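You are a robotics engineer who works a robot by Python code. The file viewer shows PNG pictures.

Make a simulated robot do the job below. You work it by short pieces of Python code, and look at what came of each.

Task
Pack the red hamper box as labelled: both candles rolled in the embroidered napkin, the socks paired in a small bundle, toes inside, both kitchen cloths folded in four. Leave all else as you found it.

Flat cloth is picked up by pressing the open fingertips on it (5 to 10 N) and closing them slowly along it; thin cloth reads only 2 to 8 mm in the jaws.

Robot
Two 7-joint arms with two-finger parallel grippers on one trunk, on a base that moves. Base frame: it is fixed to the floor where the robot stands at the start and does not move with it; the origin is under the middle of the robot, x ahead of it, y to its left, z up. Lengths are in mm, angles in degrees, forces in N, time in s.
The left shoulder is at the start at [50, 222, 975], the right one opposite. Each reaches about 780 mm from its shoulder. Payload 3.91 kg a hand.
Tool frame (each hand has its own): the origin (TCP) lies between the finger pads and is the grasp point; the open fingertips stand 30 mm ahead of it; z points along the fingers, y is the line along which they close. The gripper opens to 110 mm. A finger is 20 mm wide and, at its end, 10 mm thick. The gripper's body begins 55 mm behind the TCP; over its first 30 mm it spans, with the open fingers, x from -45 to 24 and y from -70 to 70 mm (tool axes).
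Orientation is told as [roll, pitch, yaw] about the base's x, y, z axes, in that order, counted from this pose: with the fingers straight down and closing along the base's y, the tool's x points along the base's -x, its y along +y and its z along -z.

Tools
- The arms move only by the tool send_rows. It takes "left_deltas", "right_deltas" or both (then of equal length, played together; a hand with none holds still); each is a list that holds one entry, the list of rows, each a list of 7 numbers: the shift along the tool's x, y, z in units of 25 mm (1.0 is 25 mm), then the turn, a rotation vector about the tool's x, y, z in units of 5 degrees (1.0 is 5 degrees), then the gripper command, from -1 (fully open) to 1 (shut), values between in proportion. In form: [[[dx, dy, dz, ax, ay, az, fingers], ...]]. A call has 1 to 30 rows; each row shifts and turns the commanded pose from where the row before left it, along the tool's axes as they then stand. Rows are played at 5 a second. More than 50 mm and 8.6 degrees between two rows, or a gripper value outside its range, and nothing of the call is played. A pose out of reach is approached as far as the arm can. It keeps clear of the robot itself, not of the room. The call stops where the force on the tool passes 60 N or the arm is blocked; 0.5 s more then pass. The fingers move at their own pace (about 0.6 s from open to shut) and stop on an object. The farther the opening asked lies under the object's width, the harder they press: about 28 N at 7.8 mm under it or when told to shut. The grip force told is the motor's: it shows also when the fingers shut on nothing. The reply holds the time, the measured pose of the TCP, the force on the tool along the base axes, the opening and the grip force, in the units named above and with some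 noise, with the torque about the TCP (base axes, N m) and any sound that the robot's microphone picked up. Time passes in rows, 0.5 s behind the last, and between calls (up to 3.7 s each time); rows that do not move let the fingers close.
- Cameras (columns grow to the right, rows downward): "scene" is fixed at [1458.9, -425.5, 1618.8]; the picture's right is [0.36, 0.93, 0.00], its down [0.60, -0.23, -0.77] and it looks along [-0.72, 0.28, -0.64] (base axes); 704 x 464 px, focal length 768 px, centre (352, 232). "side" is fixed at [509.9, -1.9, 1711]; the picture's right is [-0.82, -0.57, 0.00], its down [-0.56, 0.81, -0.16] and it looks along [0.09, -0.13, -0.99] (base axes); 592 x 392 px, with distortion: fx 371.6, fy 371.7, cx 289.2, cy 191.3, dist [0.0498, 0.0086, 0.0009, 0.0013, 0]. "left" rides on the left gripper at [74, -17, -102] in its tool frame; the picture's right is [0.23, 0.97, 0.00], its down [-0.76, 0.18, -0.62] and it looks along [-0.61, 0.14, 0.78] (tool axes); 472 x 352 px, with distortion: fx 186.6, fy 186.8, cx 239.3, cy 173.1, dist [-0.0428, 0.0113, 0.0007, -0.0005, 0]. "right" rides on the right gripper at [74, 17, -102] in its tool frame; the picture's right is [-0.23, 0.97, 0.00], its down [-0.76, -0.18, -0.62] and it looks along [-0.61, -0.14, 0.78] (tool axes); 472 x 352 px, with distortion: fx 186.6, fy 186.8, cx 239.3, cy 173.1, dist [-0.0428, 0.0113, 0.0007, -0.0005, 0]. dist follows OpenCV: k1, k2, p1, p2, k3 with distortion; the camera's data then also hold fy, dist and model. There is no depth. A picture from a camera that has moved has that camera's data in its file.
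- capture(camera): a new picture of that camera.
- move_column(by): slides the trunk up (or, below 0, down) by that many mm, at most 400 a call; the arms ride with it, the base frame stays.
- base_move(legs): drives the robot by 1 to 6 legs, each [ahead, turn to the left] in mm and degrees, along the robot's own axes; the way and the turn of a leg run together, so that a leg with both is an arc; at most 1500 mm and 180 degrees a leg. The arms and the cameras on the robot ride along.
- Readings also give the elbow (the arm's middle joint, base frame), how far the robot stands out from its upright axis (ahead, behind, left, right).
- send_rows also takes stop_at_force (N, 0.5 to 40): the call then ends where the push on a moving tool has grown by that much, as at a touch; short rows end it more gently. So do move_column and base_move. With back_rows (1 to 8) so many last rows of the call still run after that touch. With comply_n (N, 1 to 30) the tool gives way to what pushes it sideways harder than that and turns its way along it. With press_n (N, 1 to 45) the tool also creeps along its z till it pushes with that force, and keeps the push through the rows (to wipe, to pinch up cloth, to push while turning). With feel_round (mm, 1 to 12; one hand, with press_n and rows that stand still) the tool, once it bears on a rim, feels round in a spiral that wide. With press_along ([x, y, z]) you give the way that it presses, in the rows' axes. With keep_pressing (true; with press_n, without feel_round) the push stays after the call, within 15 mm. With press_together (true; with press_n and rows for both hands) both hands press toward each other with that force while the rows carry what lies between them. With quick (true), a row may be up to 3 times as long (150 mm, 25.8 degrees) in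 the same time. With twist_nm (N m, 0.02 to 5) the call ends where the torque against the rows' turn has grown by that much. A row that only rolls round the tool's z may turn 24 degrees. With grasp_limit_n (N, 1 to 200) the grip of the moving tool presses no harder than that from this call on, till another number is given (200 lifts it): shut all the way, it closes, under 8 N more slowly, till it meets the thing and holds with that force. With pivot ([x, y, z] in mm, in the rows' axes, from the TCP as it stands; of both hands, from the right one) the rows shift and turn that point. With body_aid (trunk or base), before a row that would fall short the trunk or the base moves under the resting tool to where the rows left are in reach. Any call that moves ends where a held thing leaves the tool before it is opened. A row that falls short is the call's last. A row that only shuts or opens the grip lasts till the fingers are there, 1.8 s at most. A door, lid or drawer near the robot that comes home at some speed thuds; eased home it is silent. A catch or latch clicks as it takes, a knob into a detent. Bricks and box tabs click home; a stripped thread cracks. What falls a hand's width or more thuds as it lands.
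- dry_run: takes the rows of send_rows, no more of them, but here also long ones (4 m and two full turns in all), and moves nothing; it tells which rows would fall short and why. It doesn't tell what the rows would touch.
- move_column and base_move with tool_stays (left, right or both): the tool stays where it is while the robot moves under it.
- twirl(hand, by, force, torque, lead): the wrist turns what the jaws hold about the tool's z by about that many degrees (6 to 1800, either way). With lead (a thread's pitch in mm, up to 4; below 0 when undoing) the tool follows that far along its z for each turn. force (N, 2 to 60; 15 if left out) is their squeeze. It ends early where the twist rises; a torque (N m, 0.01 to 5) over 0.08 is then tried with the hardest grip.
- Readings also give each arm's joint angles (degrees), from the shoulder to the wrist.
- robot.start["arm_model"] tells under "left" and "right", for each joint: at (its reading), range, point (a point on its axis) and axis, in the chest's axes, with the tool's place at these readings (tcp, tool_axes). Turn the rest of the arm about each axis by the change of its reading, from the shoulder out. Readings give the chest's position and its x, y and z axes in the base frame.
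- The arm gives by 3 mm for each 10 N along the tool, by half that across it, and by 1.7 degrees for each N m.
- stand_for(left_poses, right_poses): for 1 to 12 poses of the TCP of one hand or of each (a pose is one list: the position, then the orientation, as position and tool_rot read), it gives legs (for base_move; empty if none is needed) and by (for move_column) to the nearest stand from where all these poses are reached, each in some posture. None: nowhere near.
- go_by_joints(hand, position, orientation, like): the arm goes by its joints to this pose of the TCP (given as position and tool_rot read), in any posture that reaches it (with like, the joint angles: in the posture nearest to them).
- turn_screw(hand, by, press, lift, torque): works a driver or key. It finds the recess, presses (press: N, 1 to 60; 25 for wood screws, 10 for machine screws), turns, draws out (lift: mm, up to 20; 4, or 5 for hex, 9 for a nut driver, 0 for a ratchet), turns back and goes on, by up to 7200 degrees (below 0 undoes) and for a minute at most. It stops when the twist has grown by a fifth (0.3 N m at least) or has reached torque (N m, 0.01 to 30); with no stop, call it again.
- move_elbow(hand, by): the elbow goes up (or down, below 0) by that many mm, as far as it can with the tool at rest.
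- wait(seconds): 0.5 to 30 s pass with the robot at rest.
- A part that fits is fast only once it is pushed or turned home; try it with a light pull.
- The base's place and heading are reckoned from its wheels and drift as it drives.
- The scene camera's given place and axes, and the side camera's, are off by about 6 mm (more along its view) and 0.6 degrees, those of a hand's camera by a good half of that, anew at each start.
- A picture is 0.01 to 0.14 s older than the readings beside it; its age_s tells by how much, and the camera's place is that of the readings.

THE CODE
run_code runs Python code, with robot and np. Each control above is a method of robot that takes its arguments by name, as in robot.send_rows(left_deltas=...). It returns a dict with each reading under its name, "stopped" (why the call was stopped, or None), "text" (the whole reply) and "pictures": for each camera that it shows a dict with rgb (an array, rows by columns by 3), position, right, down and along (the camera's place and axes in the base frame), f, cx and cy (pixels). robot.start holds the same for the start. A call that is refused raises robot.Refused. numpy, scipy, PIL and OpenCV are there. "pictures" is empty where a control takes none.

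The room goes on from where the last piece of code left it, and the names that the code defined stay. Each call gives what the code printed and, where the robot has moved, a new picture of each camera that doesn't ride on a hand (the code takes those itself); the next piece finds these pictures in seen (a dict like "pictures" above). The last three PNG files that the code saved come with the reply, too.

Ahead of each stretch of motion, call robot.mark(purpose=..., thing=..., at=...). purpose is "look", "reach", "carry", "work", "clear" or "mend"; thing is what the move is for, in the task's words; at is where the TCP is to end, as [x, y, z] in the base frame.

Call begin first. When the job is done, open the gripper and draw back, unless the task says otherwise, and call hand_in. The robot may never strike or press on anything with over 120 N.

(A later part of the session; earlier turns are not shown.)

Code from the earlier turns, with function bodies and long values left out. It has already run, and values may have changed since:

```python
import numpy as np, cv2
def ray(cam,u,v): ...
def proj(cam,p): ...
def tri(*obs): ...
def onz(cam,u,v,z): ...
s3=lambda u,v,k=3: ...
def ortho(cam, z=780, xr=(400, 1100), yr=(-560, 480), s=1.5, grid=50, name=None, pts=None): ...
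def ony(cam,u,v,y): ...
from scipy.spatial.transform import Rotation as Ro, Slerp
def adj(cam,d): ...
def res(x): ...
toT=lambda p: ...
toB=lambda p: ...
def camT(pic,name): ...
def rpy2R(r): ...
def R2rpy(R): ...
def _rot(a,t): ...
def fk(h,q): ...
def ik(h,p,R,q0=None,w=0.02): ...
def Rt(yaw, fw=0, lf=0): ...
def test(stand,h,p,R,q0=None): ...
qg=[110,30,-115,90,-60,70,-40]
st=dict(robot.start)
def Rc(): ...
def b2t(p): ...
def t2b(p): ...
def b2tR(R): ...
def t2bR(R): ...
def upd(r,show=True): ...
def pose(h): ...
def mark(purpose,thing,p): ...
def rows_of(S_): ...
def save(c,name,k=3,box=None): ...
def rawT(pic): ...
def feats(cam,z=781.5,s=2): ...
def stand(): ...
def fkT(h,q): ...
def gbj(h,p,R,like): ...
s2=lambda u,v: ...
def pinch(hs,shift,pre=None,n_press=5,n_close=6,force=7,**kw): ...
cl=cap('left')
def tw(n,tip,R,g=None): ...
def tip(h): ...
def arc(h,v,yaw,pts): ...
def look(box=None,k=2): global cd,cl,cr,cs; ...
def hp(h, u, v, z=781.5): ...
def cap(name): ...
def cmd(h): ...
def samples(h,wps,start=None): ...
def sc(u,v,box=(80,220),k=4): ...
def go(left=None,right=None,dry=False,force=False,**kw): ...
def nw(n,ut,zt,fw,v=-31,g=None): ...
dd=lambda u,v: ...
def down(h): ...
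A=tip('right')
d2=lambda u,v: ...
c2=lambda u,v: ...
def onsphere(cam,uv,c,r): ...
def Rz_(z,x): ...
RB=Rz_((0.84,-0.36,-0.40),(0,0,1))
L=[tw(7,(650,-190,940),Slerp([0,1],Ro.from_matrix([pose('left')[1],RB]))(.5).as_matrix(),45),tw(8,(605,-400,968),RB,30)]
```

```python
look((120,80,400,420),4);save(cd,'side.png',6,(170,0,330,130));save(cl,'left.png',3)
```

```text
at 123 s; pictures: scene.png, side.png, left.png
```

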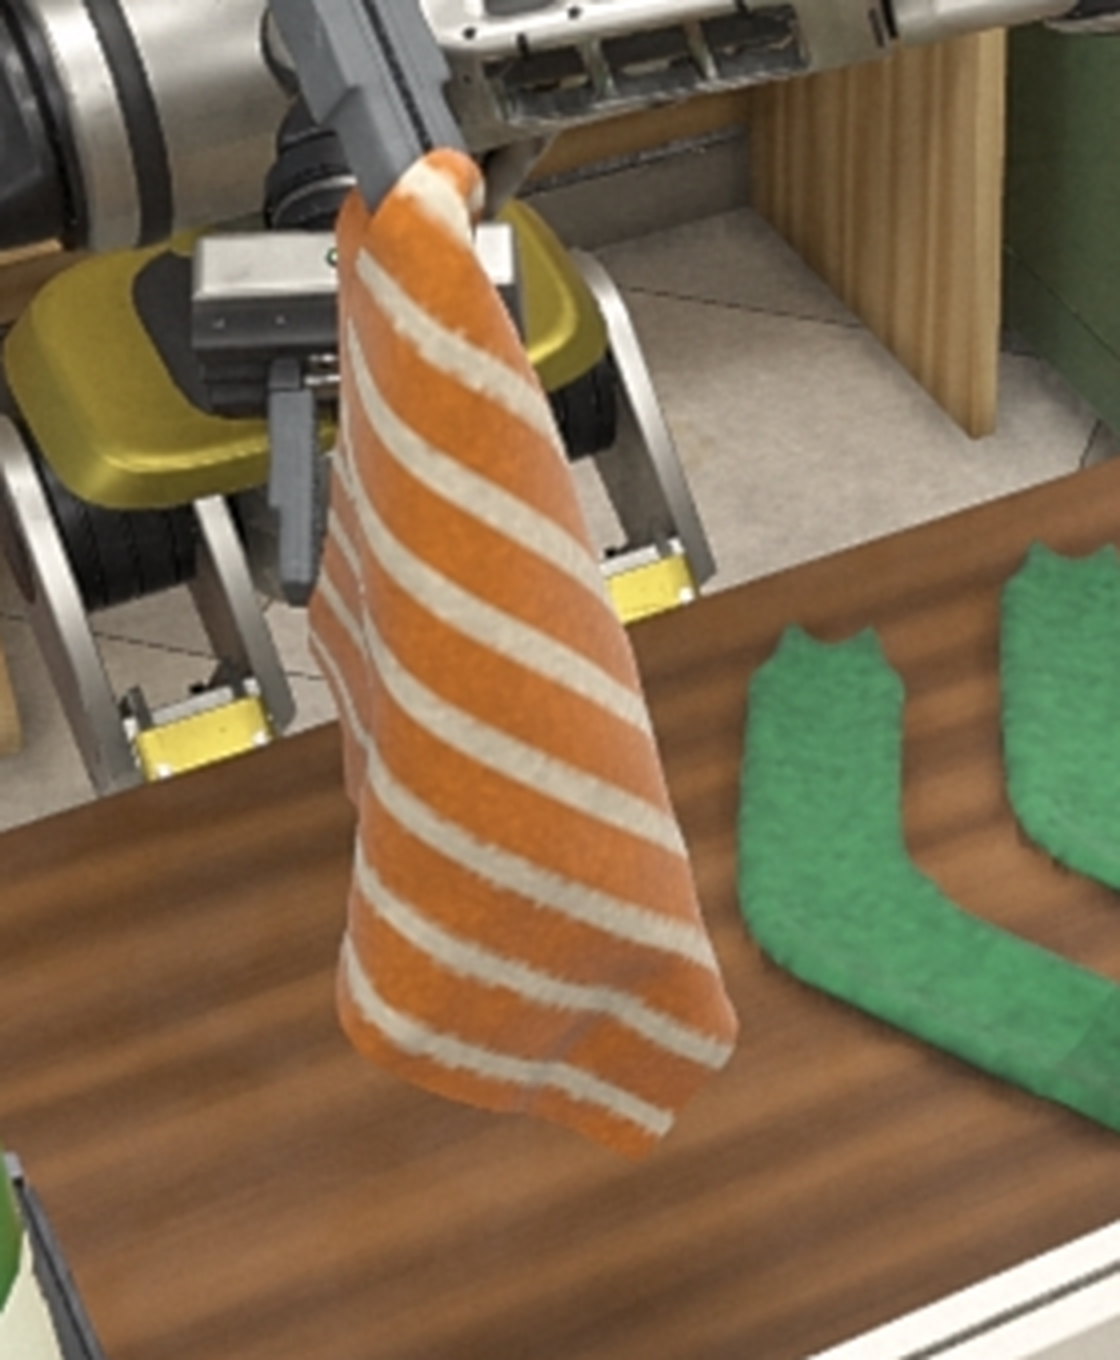

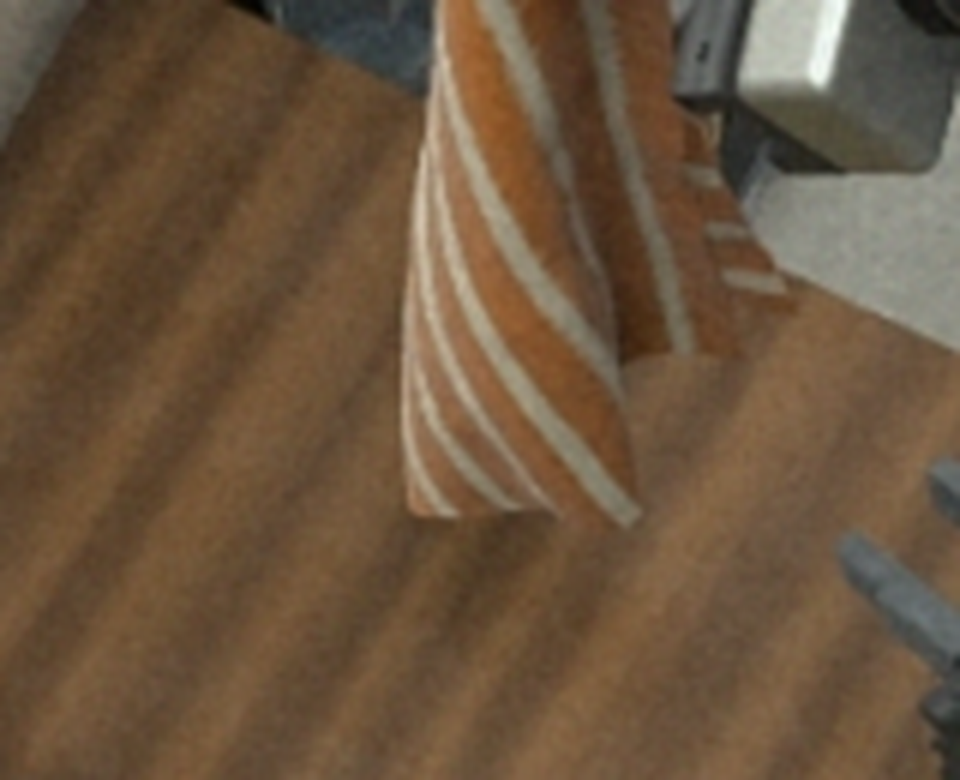

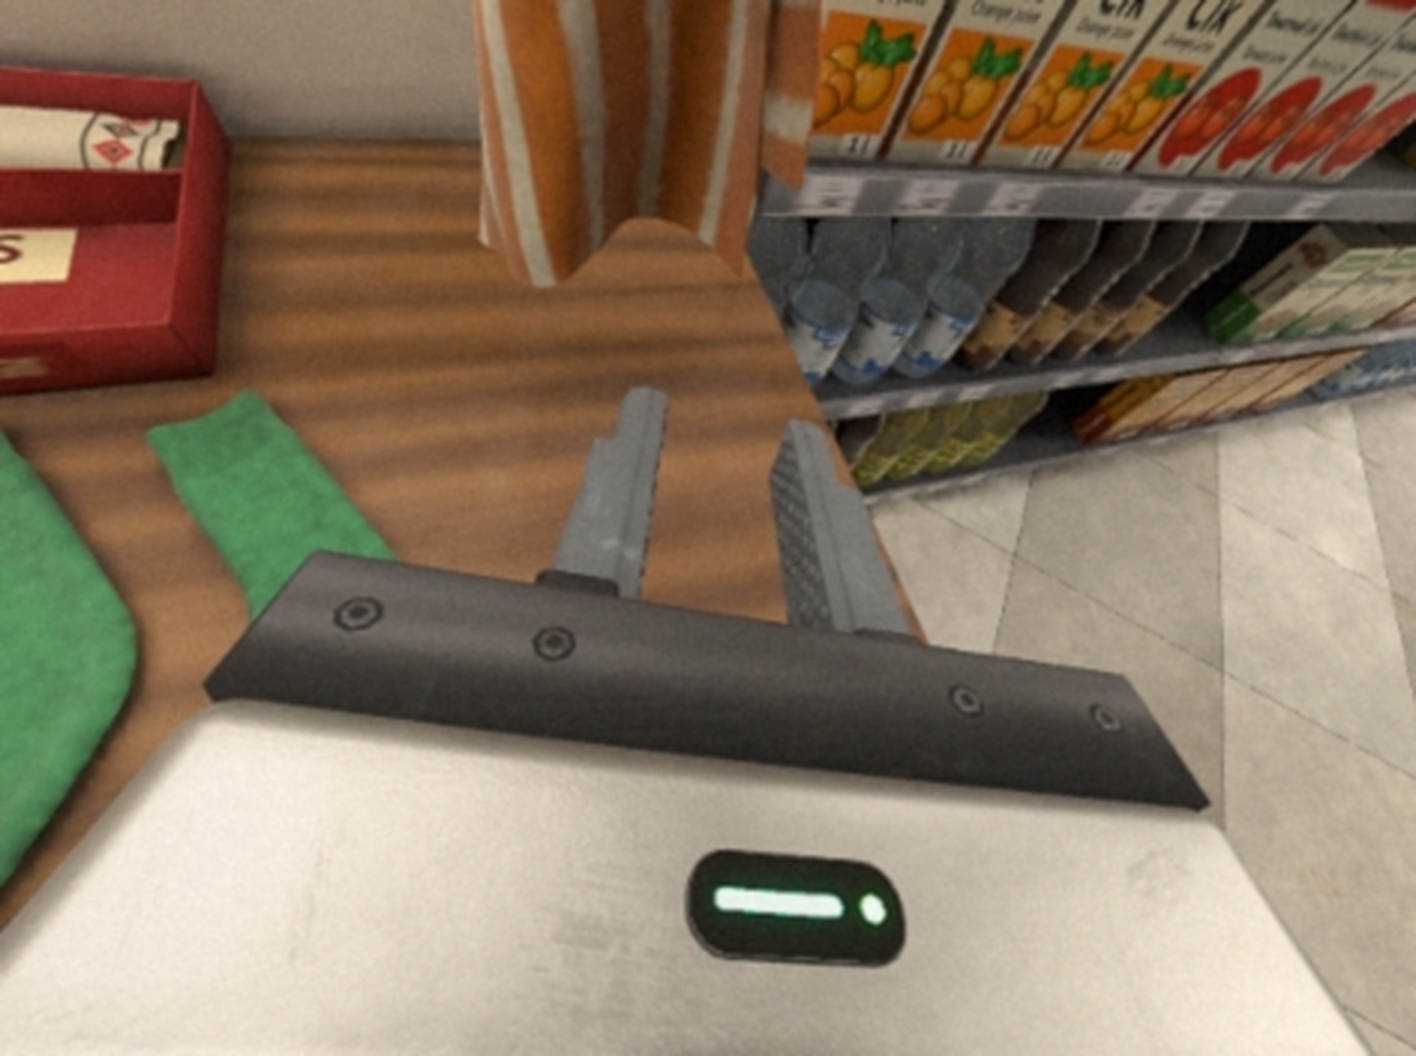

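```python
Bp=tri((cl,*s3(741,276)),(cd,*d2(742,357)));print('B',Bp,np.linalg.norm(Bp[0]-A))
print('stripe1',tri((cl,*s3(706,241)),(cd,*d2(684,354))))
Dp=tri((cl,*s3(801,188)),(cd,*d2(797,312)));print('D',Dp,np.linalg.norm(Dp[0]-A))
print('stripe4',tri((cl,*s3(543,287)),(cd,*d2(632,522))))
print('stripe2',tri((cl,*s3(648,215)),(cd,*d2(612,340))))
```

```text
B (array([ 685.73826724, -440.61152677,  947.93880635]), [0.6, 0.6]) 250.49531476089413
stripe1 (array([ 705.12389136, -432.14464834,  948.33751241]), [0.8, 0.8])
D (array([ 664.46856908, -439.24535598,  997.55404813]), [0.4, 0.4]) 207.6981743992095
stripe4 (array([ 694.62227557, -368.83191219,  939.77804266]), [0.2, 0.2])
stripe2 (array([ 732.20010402, -421.7202034 ,  942.50482647]), [4.7, 4.7])
at 123 s; pictures: none, as the robot has not moved
```

```python
RB=Rz_((np.cos(np.radians(-17)),np.sin(np.radians(-17)),-0.22),(0,0,1))
tgt=np.array([695,-436.5,959])+17*RB[:,2]
L=[tw(4,tgt-70*RB[:,2]+[0,0,-4],RB,32),tw(5,tgt,RB,32)]
print(test(stand(),'left',L[-1][1],RB,st['left_joint angles']))
mark('reach','second corner of the orange kitchen cloth',L[-1][1])
go(left=L)
look();save(cd,'side.png',6,(170,0,330,130));save(cl,'left.png',3)
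```

```text
(array([ 110.,   -8., -101.,   96., -151.,   79.,  104.]), np.float64(0.0), array([ 532., -100., 1073.]))
t 125.7 stopped: None
  left [ 683.4 -432.4  962.3] [ -0.2  77.5 162.9] F [-1.0, 2.0, 0.4] w 31.5 gf 0.1 q [ 111   -8 -102   96 -150   79  104]
  right [ 703.  -403.9 1209.5] [  25.8   50.2 -148. ] F [-0.7, -1.2, -2.0] w 2.4 gf 19.7 q [ 147   31 -100   86  -88   81   34]
  extra {"left joints allow a turn about the tool's z of": [100.0, -80.0]}
at 126 s; pictures: scene, side, hands.png, side.png, left.png
```

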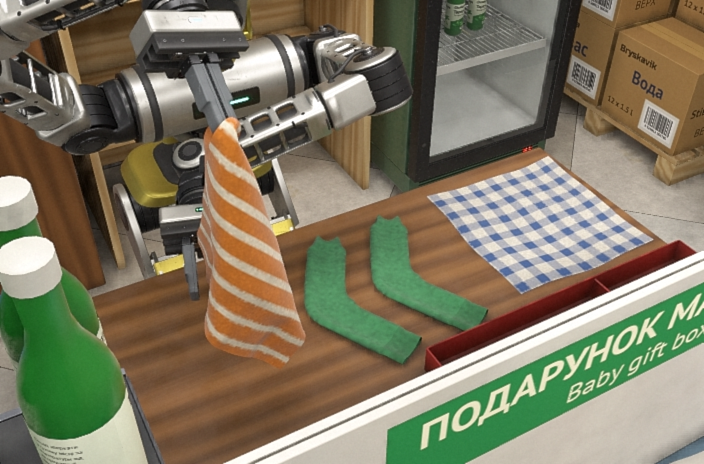

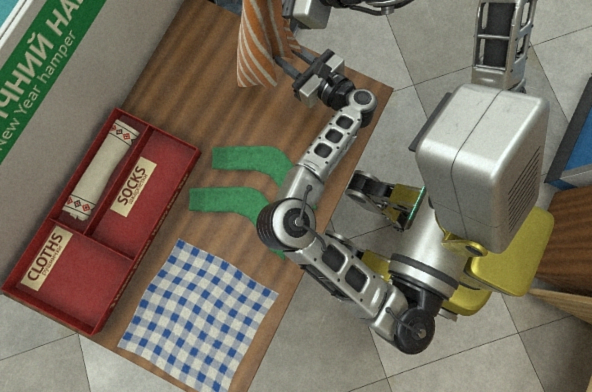

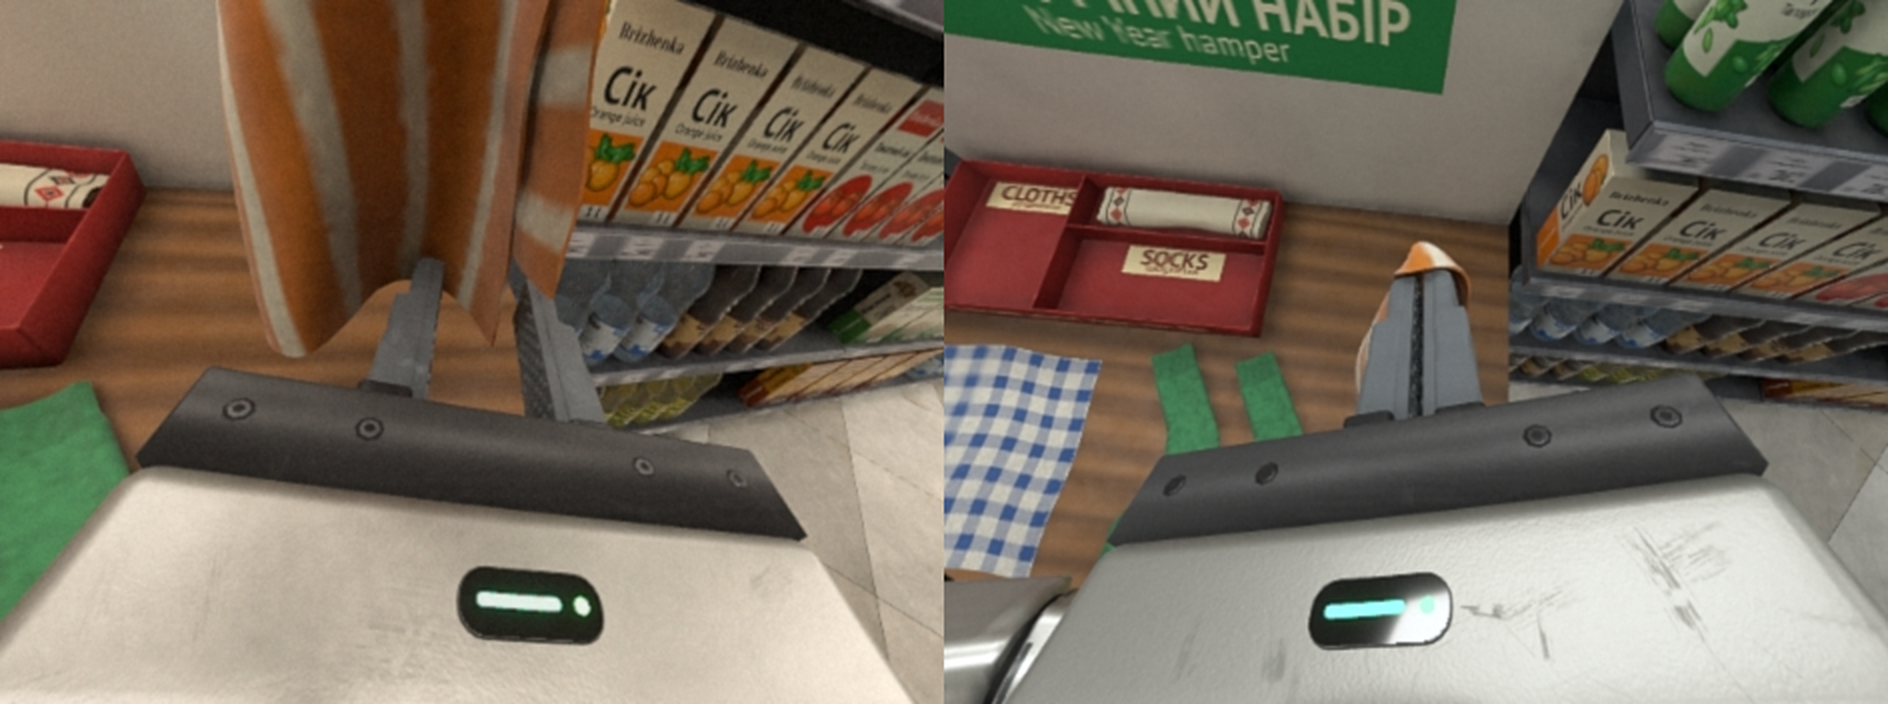

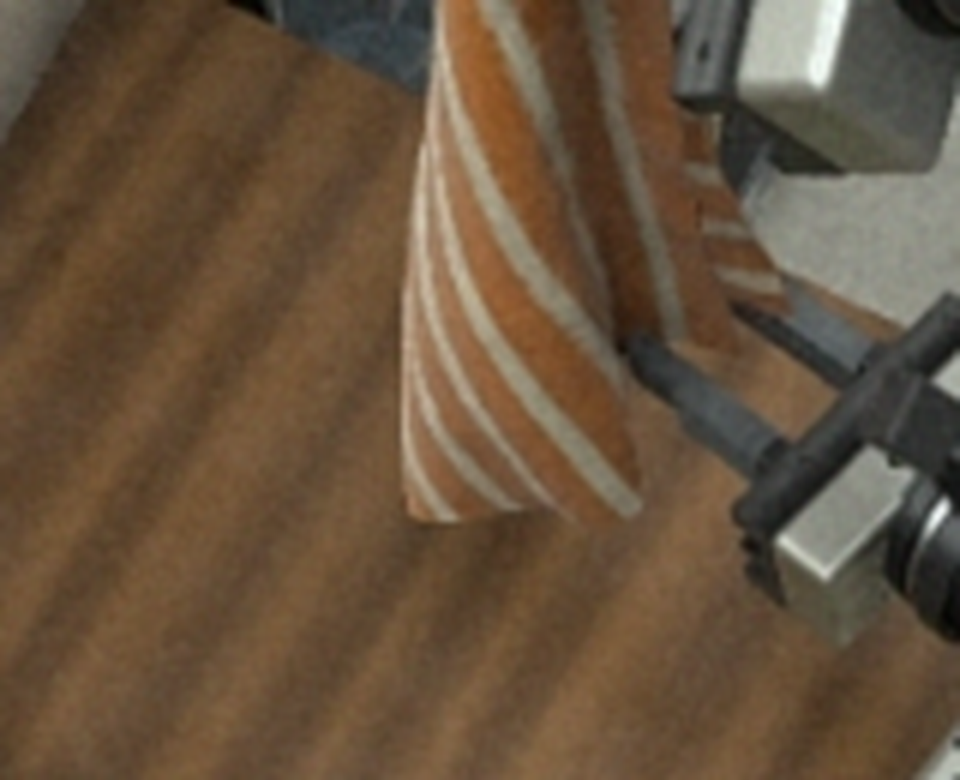

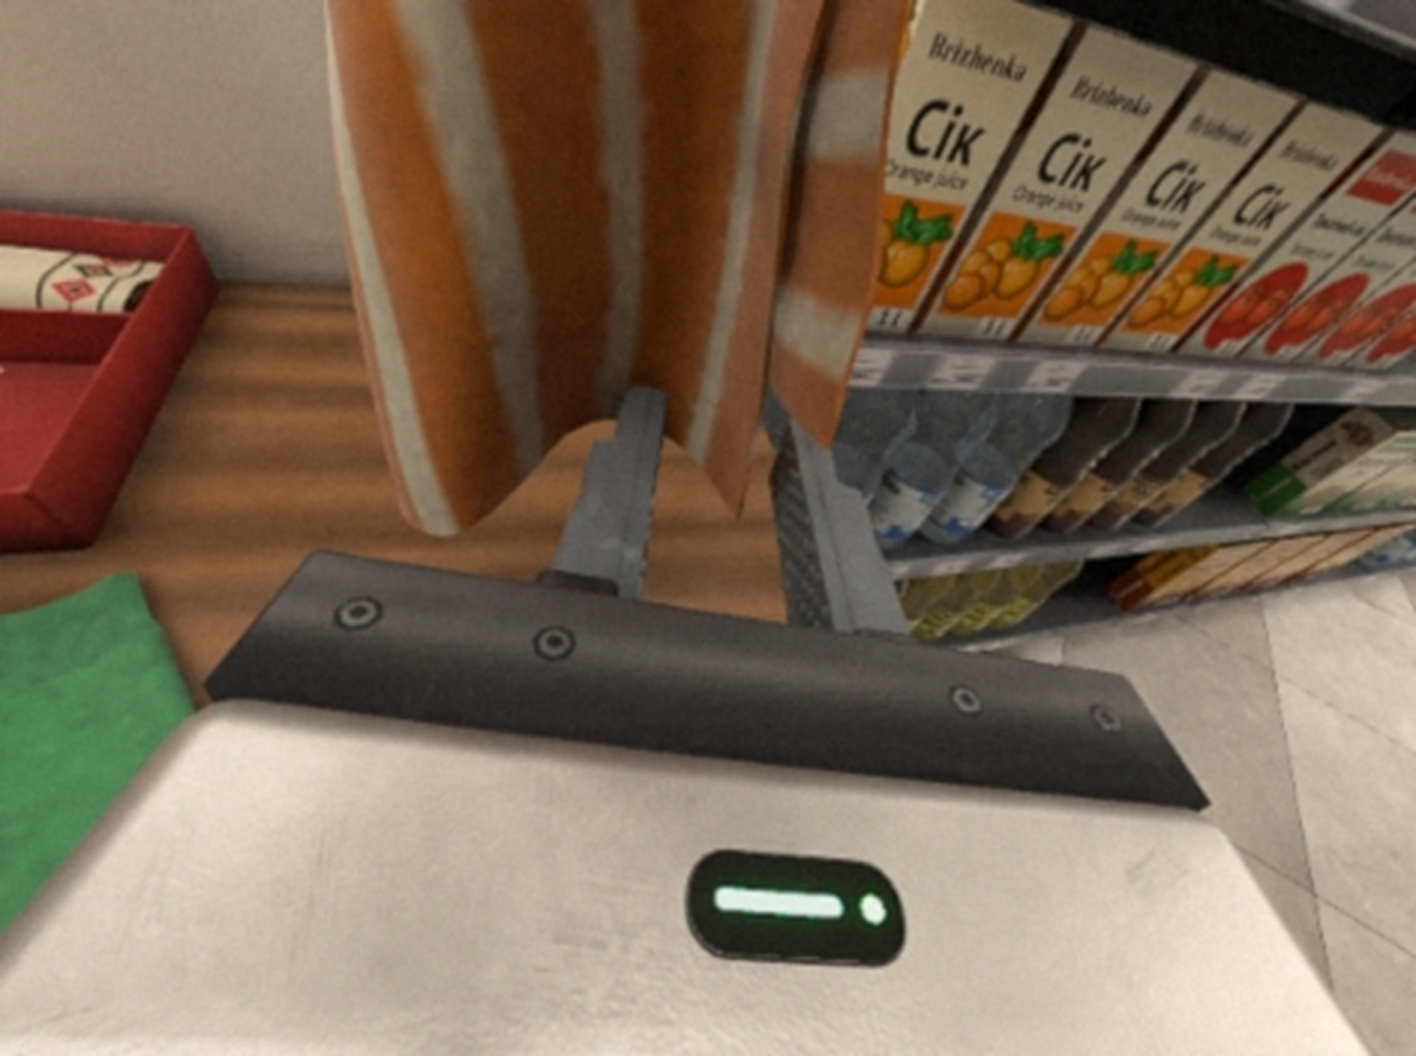

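```python
mark('reach','second corner of the orange kitchen cloth',pose('left')[0])
go(left=[(3,None,None,0),(2,None,None,0)],grasp_limit_n=200)
assert st['left_gripper_width']>0.4, 'missed'
def sl(Ra,Rb,a): return Slerp([0,1],Ro.from_matrix([Ra,Rb]))(a).as_matrix()
Ra=pose('left')[1];Rb=Rt(90,20);Rra=pose('right')[1];Rrb=Rt(-135,35)
A0=tip('right');L=[];Rr=[]
for n,a,th,Ap in[(5,.25,12,(728,-430,1188)),(5,.52,42,(728,-480,1175)),(5,.79,70,(730,-520,1140)),(5,1,90,(730,-535,1085))]:
    Ap=np.array(Ap,float);B_=Ap+(228 if th<90 else 236)*np.array([0,np.sin(np.radians(th)),-np.cos(np.radians(th))])+[-15*(1-a),0,0]
    L.append(tw(n,B_,sl(Ra,Rb,a),0));Rr.append(tw(n,Ap,sl(Rra,Rrb,a),0))
mark('work','spread the orange kitchen cloth',L[-1][1])
go(left=L,right=Rr)
```

```text
t 132.5 stopped: None
  left [ 683.4 -432.2  962.1] [  0.   77.5 163. ] F [-1.1, 1.9, 0.4] w 2.2 gf 4.0 q [ 111   -8 -102   96 -150   79  104]
  right [ 703.  -403.9 1209.4] [  25.8   50.2 -148. ] F [-0.7, -1.3, -2.0] w 2.4 gf 19.3 q [ 147   31 -100   86  -88   81   34]
  extra {'left_mean force': [-0.98, 1.92, 0.41], 'right_mean force': [-0.69, -1.27, -1.96], "left joints allow a turn about the tool's z of": [100.0, -80.0]}
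t 137.1 stopped: None
  left [ 718.3 -300.4 1112.6] [-19.8   0.3  89.4] F [0.8, -4.5, -0.5] w 2.2 gf 3.0 q [129 -10 -92  36 -74 102 -44]
  right [ 712.8 -534.2 1110. ] [  26.3   24.2 -129.3] F [-0.1, 3.5, -0.1] w 2.4 gf 19.6 q [ 139   48 -103   87  -81   88   -8]
  extra {"left joints allow a turn about the tool's z of": [130.0, -220.0], "right joints allow a turn about the tool's z of": [180.0, -160.0]}
at 137 s; pictures: scene, side
```

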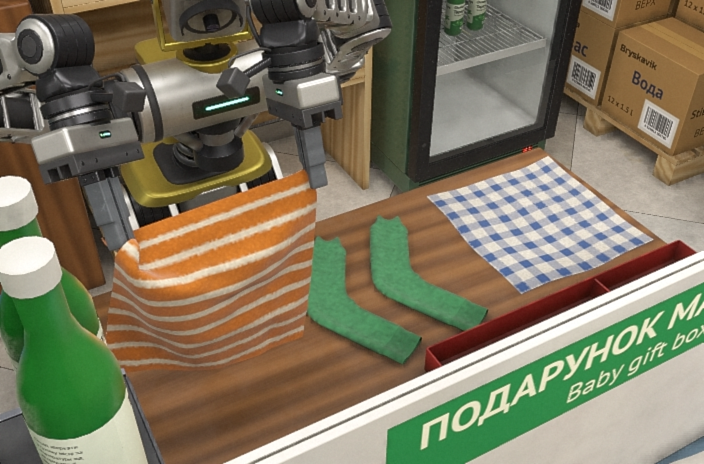

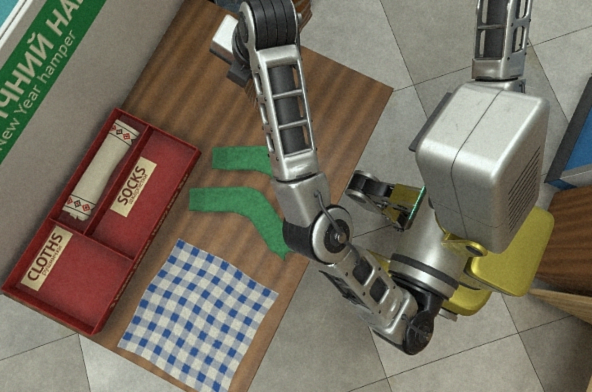

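```python
look((60,100,400,464),3);save(cd,'side.png',5,(170,0,370,170))
```

```text
at 138 s; pictures: hands.png, scene.png, side.png
```

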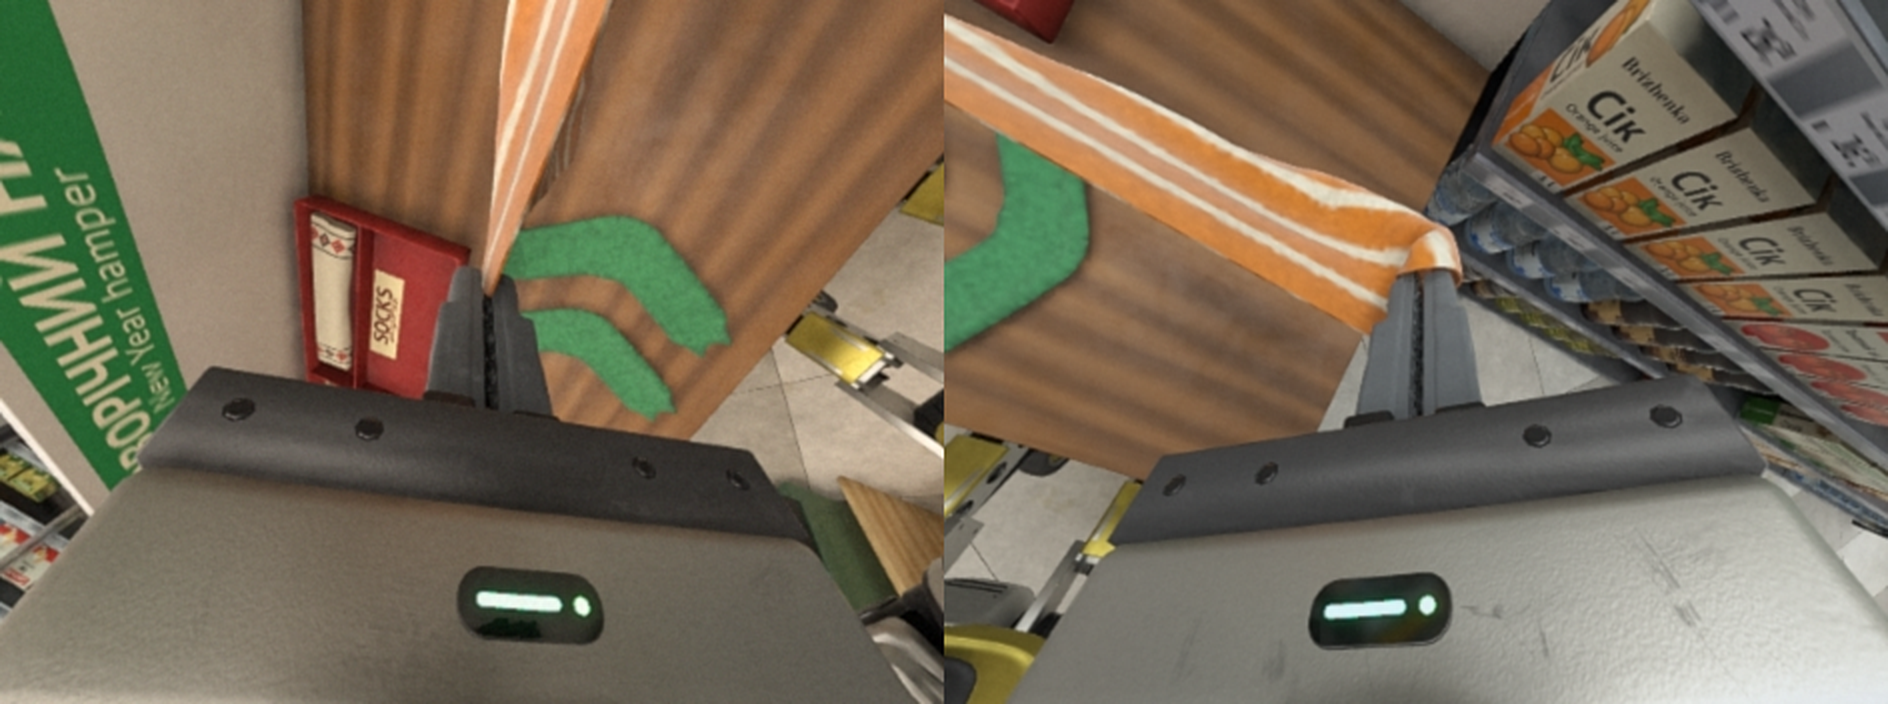

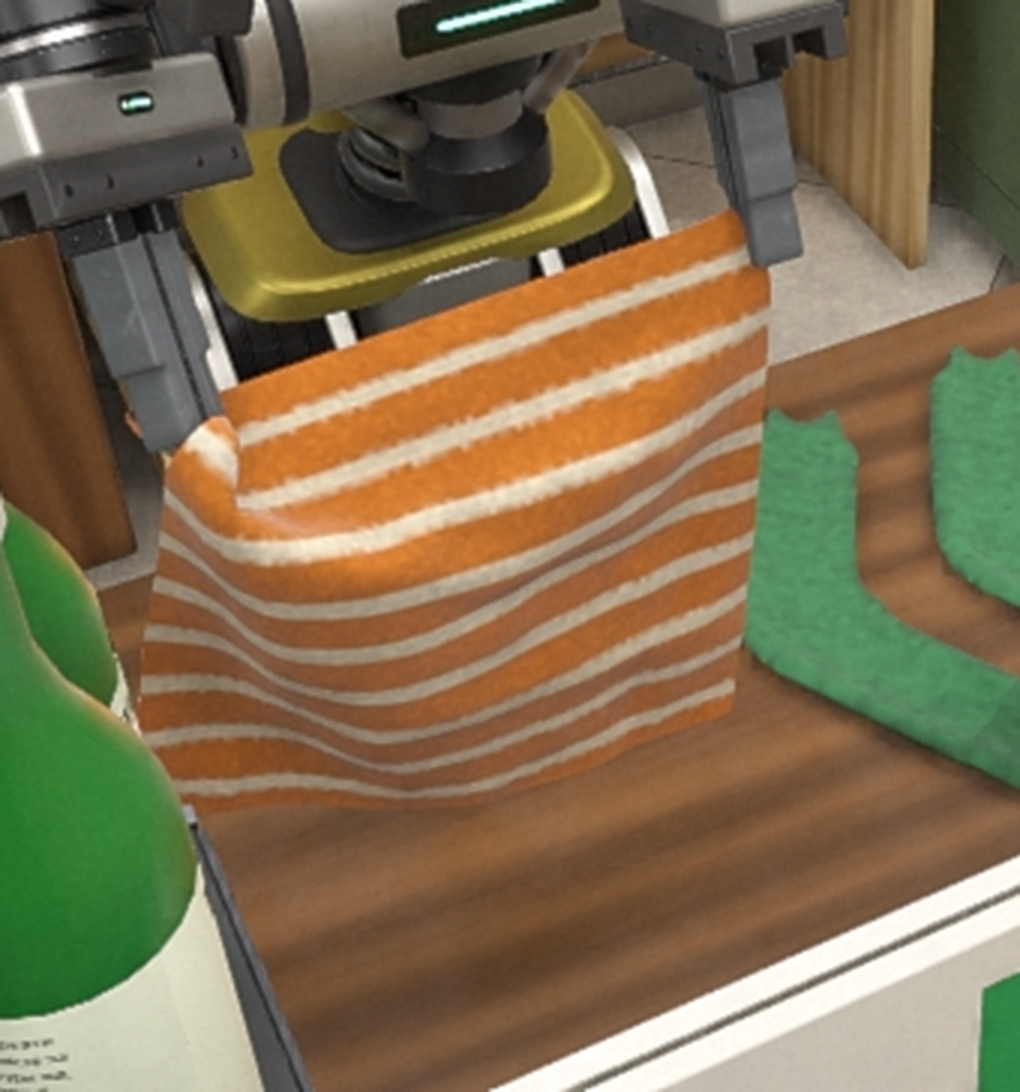

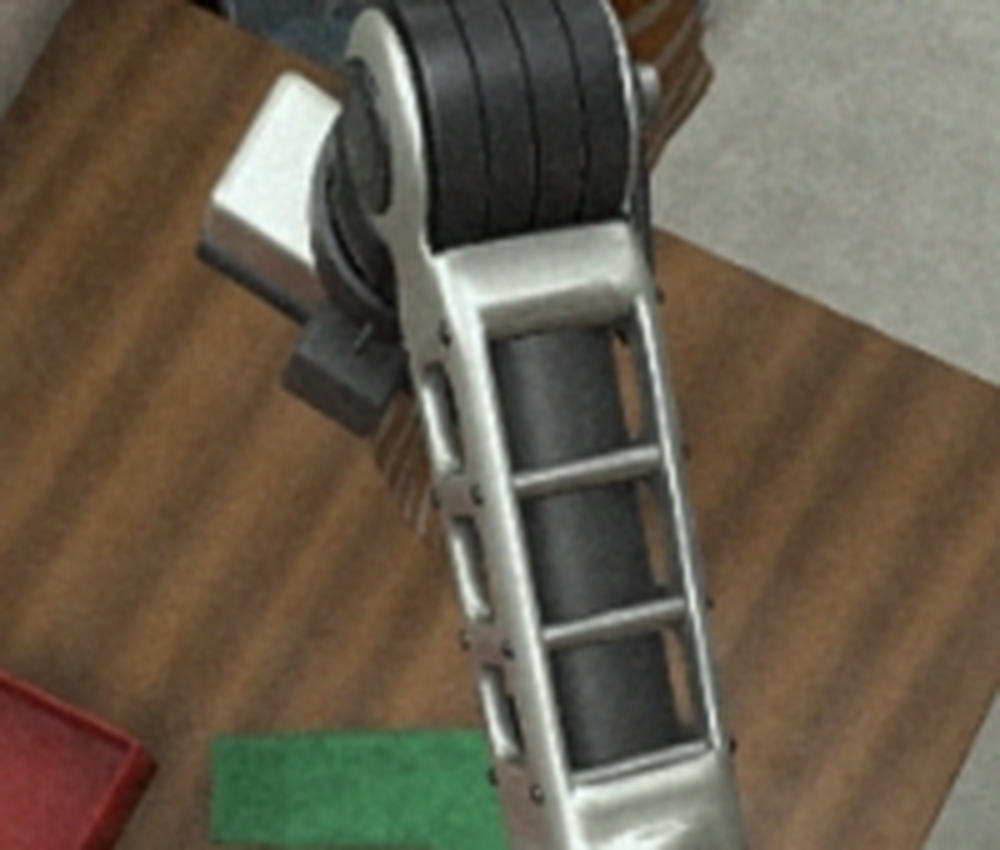

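```python
RA=Rz_((0.35,0.45,-0.82),(0,-1,0))
Rm=Rz_((0.5,0.25,-0.83),(0.6,-0.4,0.3))
Rr=[tw(9,(705,-530,1082),Rm,0),tw(9,(685,-536,1078),RA,0)]
L=[tw(9,(705,-300,1080),Rt(90,18),0),tw(9,(685,-298,1072),Rt(90,15),0)]
print(test(stand(),'right',Rr[-1][1],RA,[130,50,-110,90,-80,70,100]))
mark('work','spread the orange kitchen cloth',Rr[-1][1])
go(left=L,right=Rr)
```

```text
(array([ 138.,   57., -103.,   80.,  -54.,   89.,  114.]), np.float64(0.0), array([ 381., -725., 1104.]))
Traceback (most recent call last):
  File "code55", line 8, in <module>
    go(left=L,right=Rr)
    ~~^^^^^^^^^^^^^^^^^
  File "code32", line 5, in go
    rows={h:rows_of(s) for h,s in Sm.items()};n=max(len(r) for r in rows.values())
            ~~~~~~~^^^
  File "code8", line 39, in rows_of
    assert np.linalg.norm(d)<49.9 and np.linalg.norm(a)<8.59,(i,np.linalg.norm(d),np.linalg.norm(a))
           ^^^^^^^^^^^^^^^^^^^^^^^^^^^^^^^^^^^^^^^^^^^^^^^^^
AssertionError: (1, np.float64(1.298202199634003), np.float64(8.616143305807498))
at 138 s; pictures: none, as the robot has not moved
```

```python
look((40,80,380,444),3)
```

```text
at 138 s; pictures: hands.png, scene.png
```

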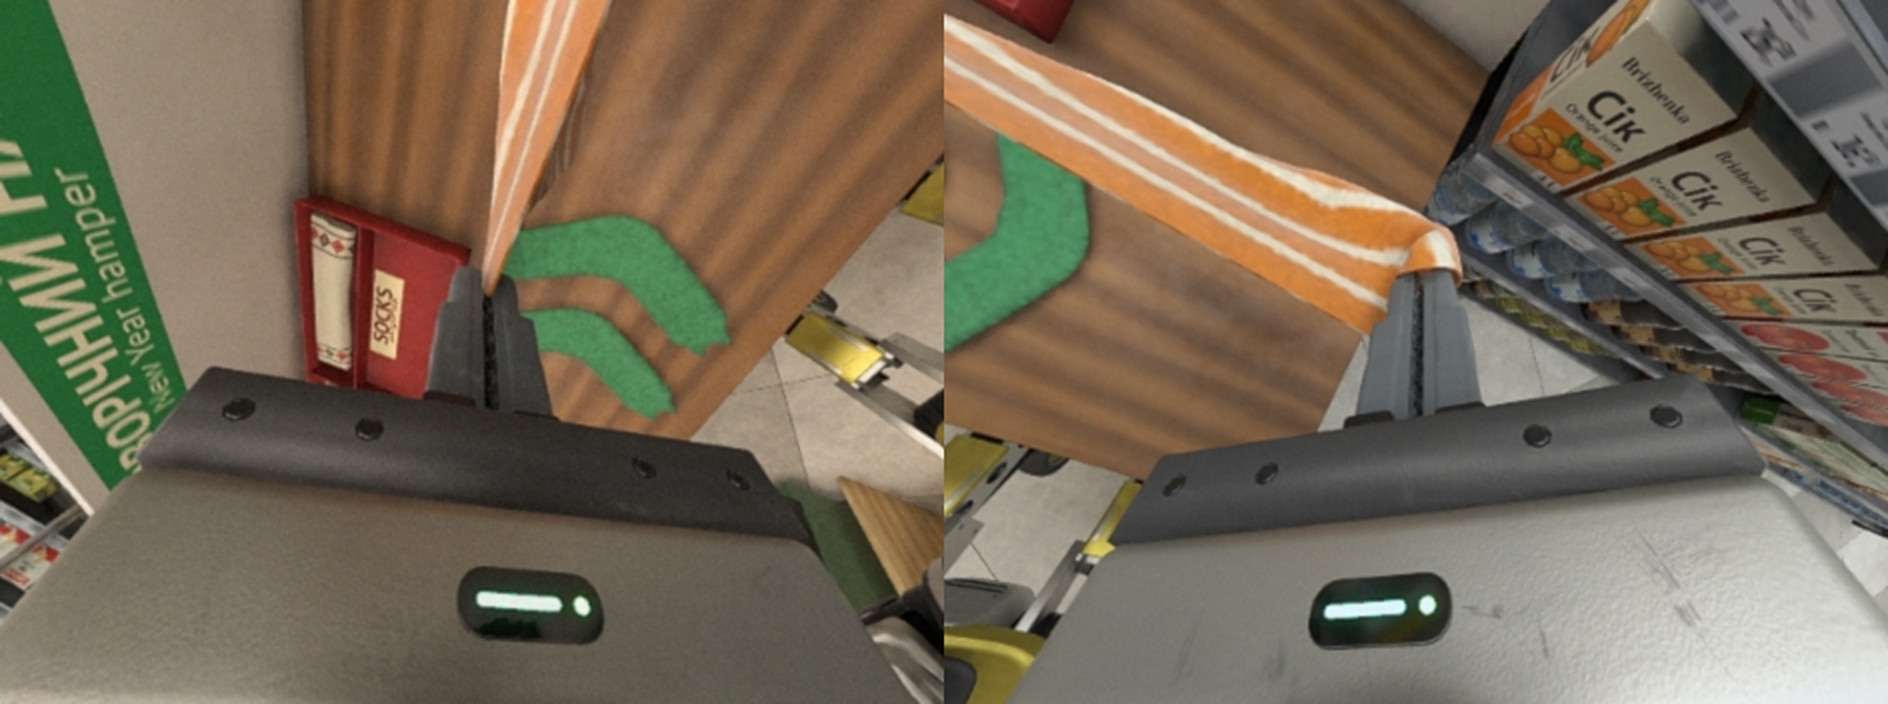

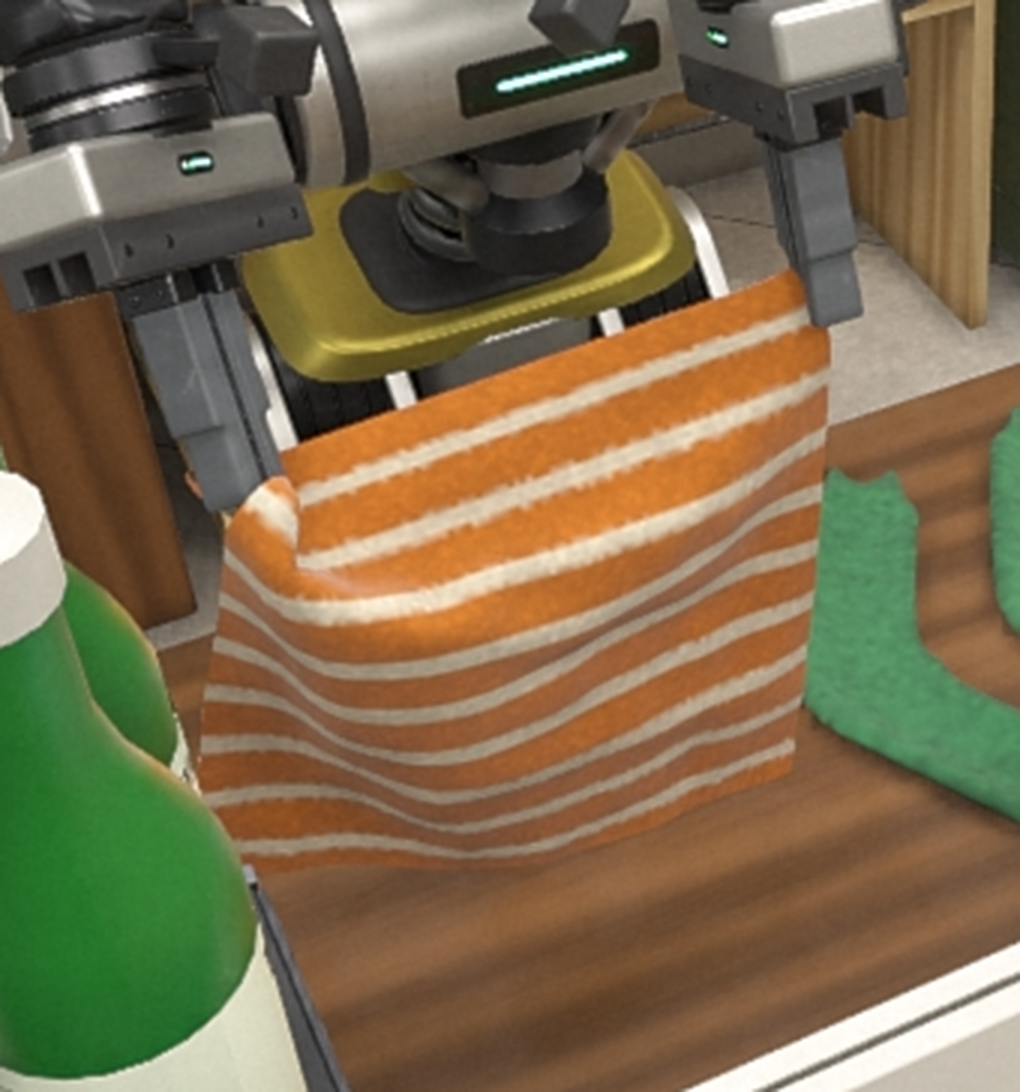

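```python
Rr=[tw(10,(705,-530,1082),Rm,0),tw(10,(685,-536,1078),RA,0)]
L=[tw(10,(705,-300,1080),Rt(90,18),0),tw(10,(685,-298,1072),Rt(90,15),0)]
mark('work','spread the orange kitchen cloth',Rr[-1][1])
go(left=L,right=Rr)
look((40,80,380,444),3)
```

```text
t 142.4 stopped: None
  left [ 678.7 -296.8 1100.9] [-15.4  -0.1  90.9] F [0.5, -0.6, -0.3] w 2.2 gf 2.8 q [130  -4 -90  50 -70 104 -33]
  right [ 675.1 -550.5 1102.4] [-25.  -24.3 100.9] F [-0.6, -0.6, 2.0] w 2.4 gf 20.1 q [ 140   57 -107   80  -52   88  113]
  extra {"left joints allow a turn about the tool's z of": [140.0, -210.0], "right joints allow a turn about the tool's z of": [60.0, -290.0]}
at 143 s; pictures: scene, side, hands.png, scene.png
```

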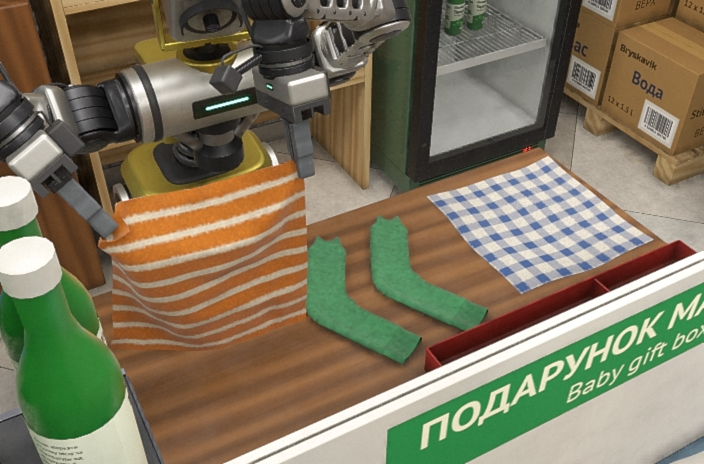

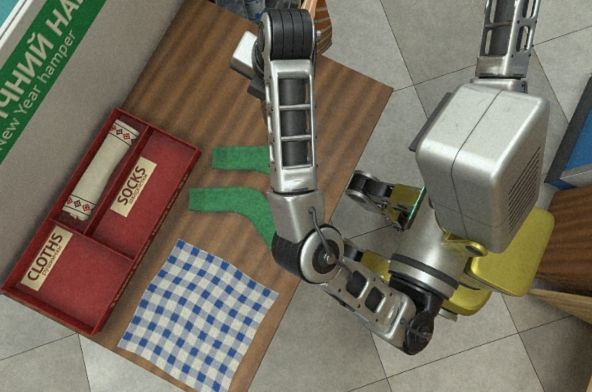

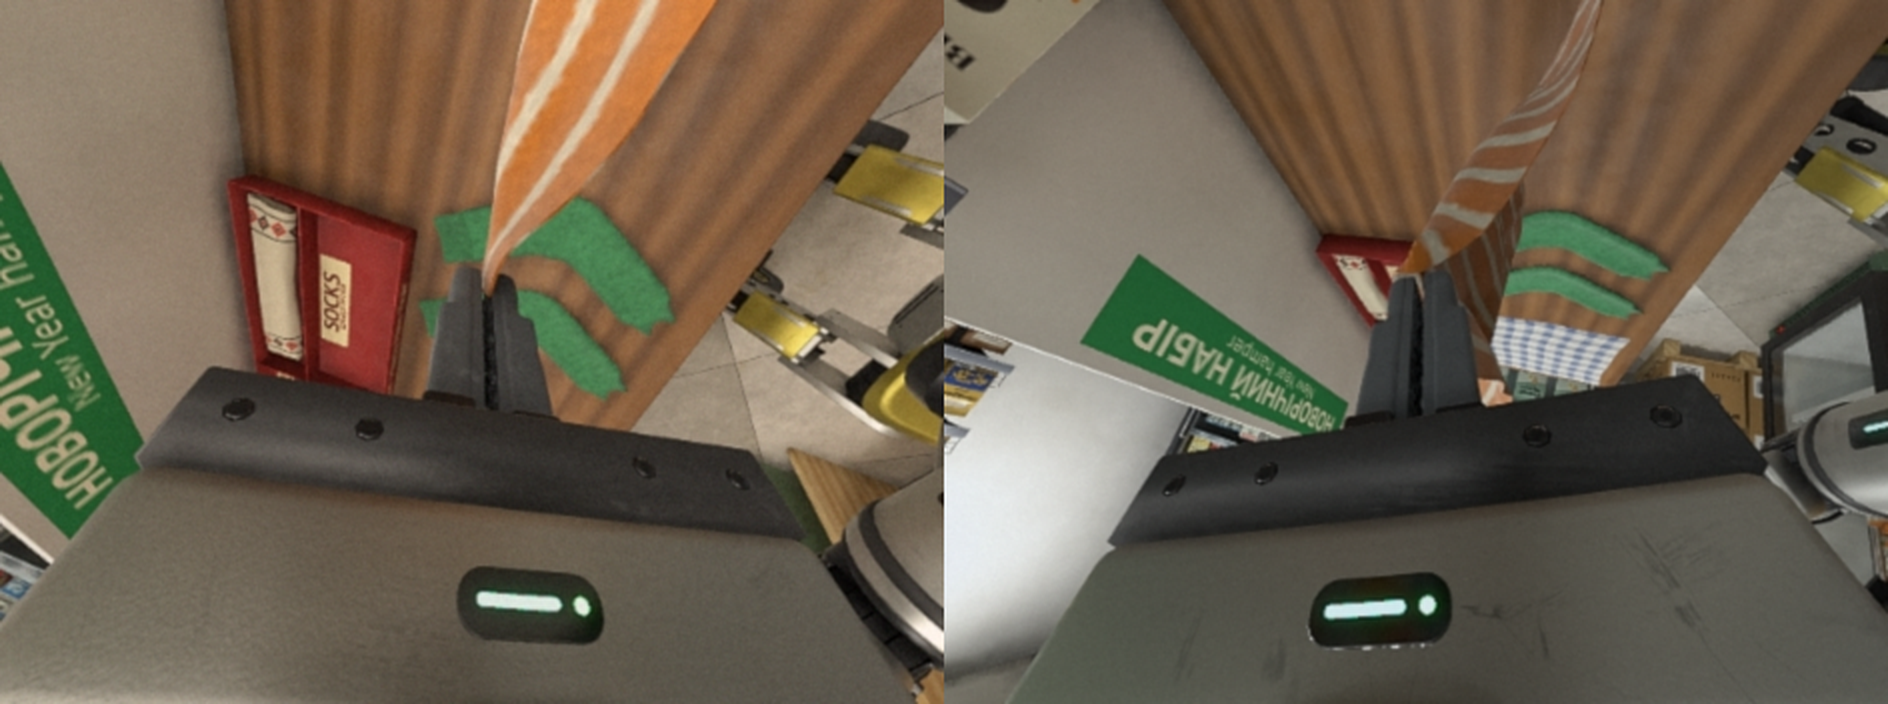

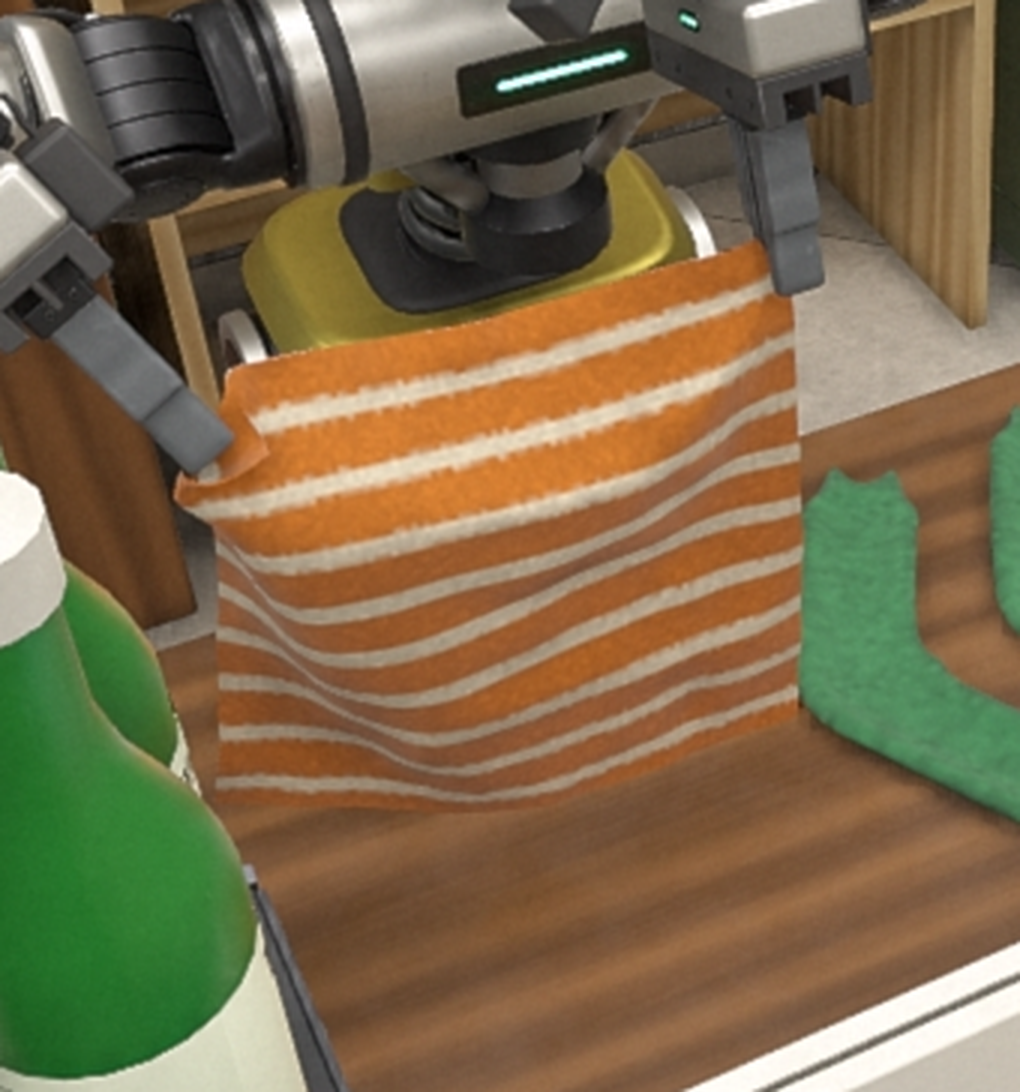

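```python
def both(pts,RLf,RRf):
    L=[];Rr=[]
    for n,u,z,dv,fw in pts:
        L.append(tw(n,(u,-298+dv,z),RLf(fw),0));Rr.append(tw(n,(u,-539+dv,z-13),RRf(fw),0))
    return L,Rr
RRf=lambda fw:Rt(90,fw,25)
pts=[(3,668,1052,0,15),(3,690,1030,0,16),(4,760,985,4,22),(4,825,935,8,30),(3,856,900,9,34)]
L,Rr=both(pts,lambda f:Rt(90,f),RRf)
mark('work','lay the orange kitchen cloth flat',L[-1][1])
go(left=L,right=Rr)
look((60,200,400,464),3);save(cd,'side.png',5,(170,0,370,170))
```

```text
t 146.6 stopped: None
  left [ 839.1 -289.4  924.8] [-33.8   0.2  89.9] F [-1.1, 0.5, -0.2] w 2.2 gf 2.7 q [ 109   -4 -104   49  -93   70  -35]
  right [ 840.2 -540.5  910.6] [-34.3 -25.   90.2] F [0.0, -2.5, -0.2] w 2.4 gf 20.3 q [ 114   48 -116   72  -63   48  114]
  extra {"left joints allow a turn about the tool's z of": [130.0, -200.0], "right joints allow a turn about the tool's z of": [70.0, -290.0]}
at 147 s; pictures: scene, side, hands.png, scene.png, side.png
```

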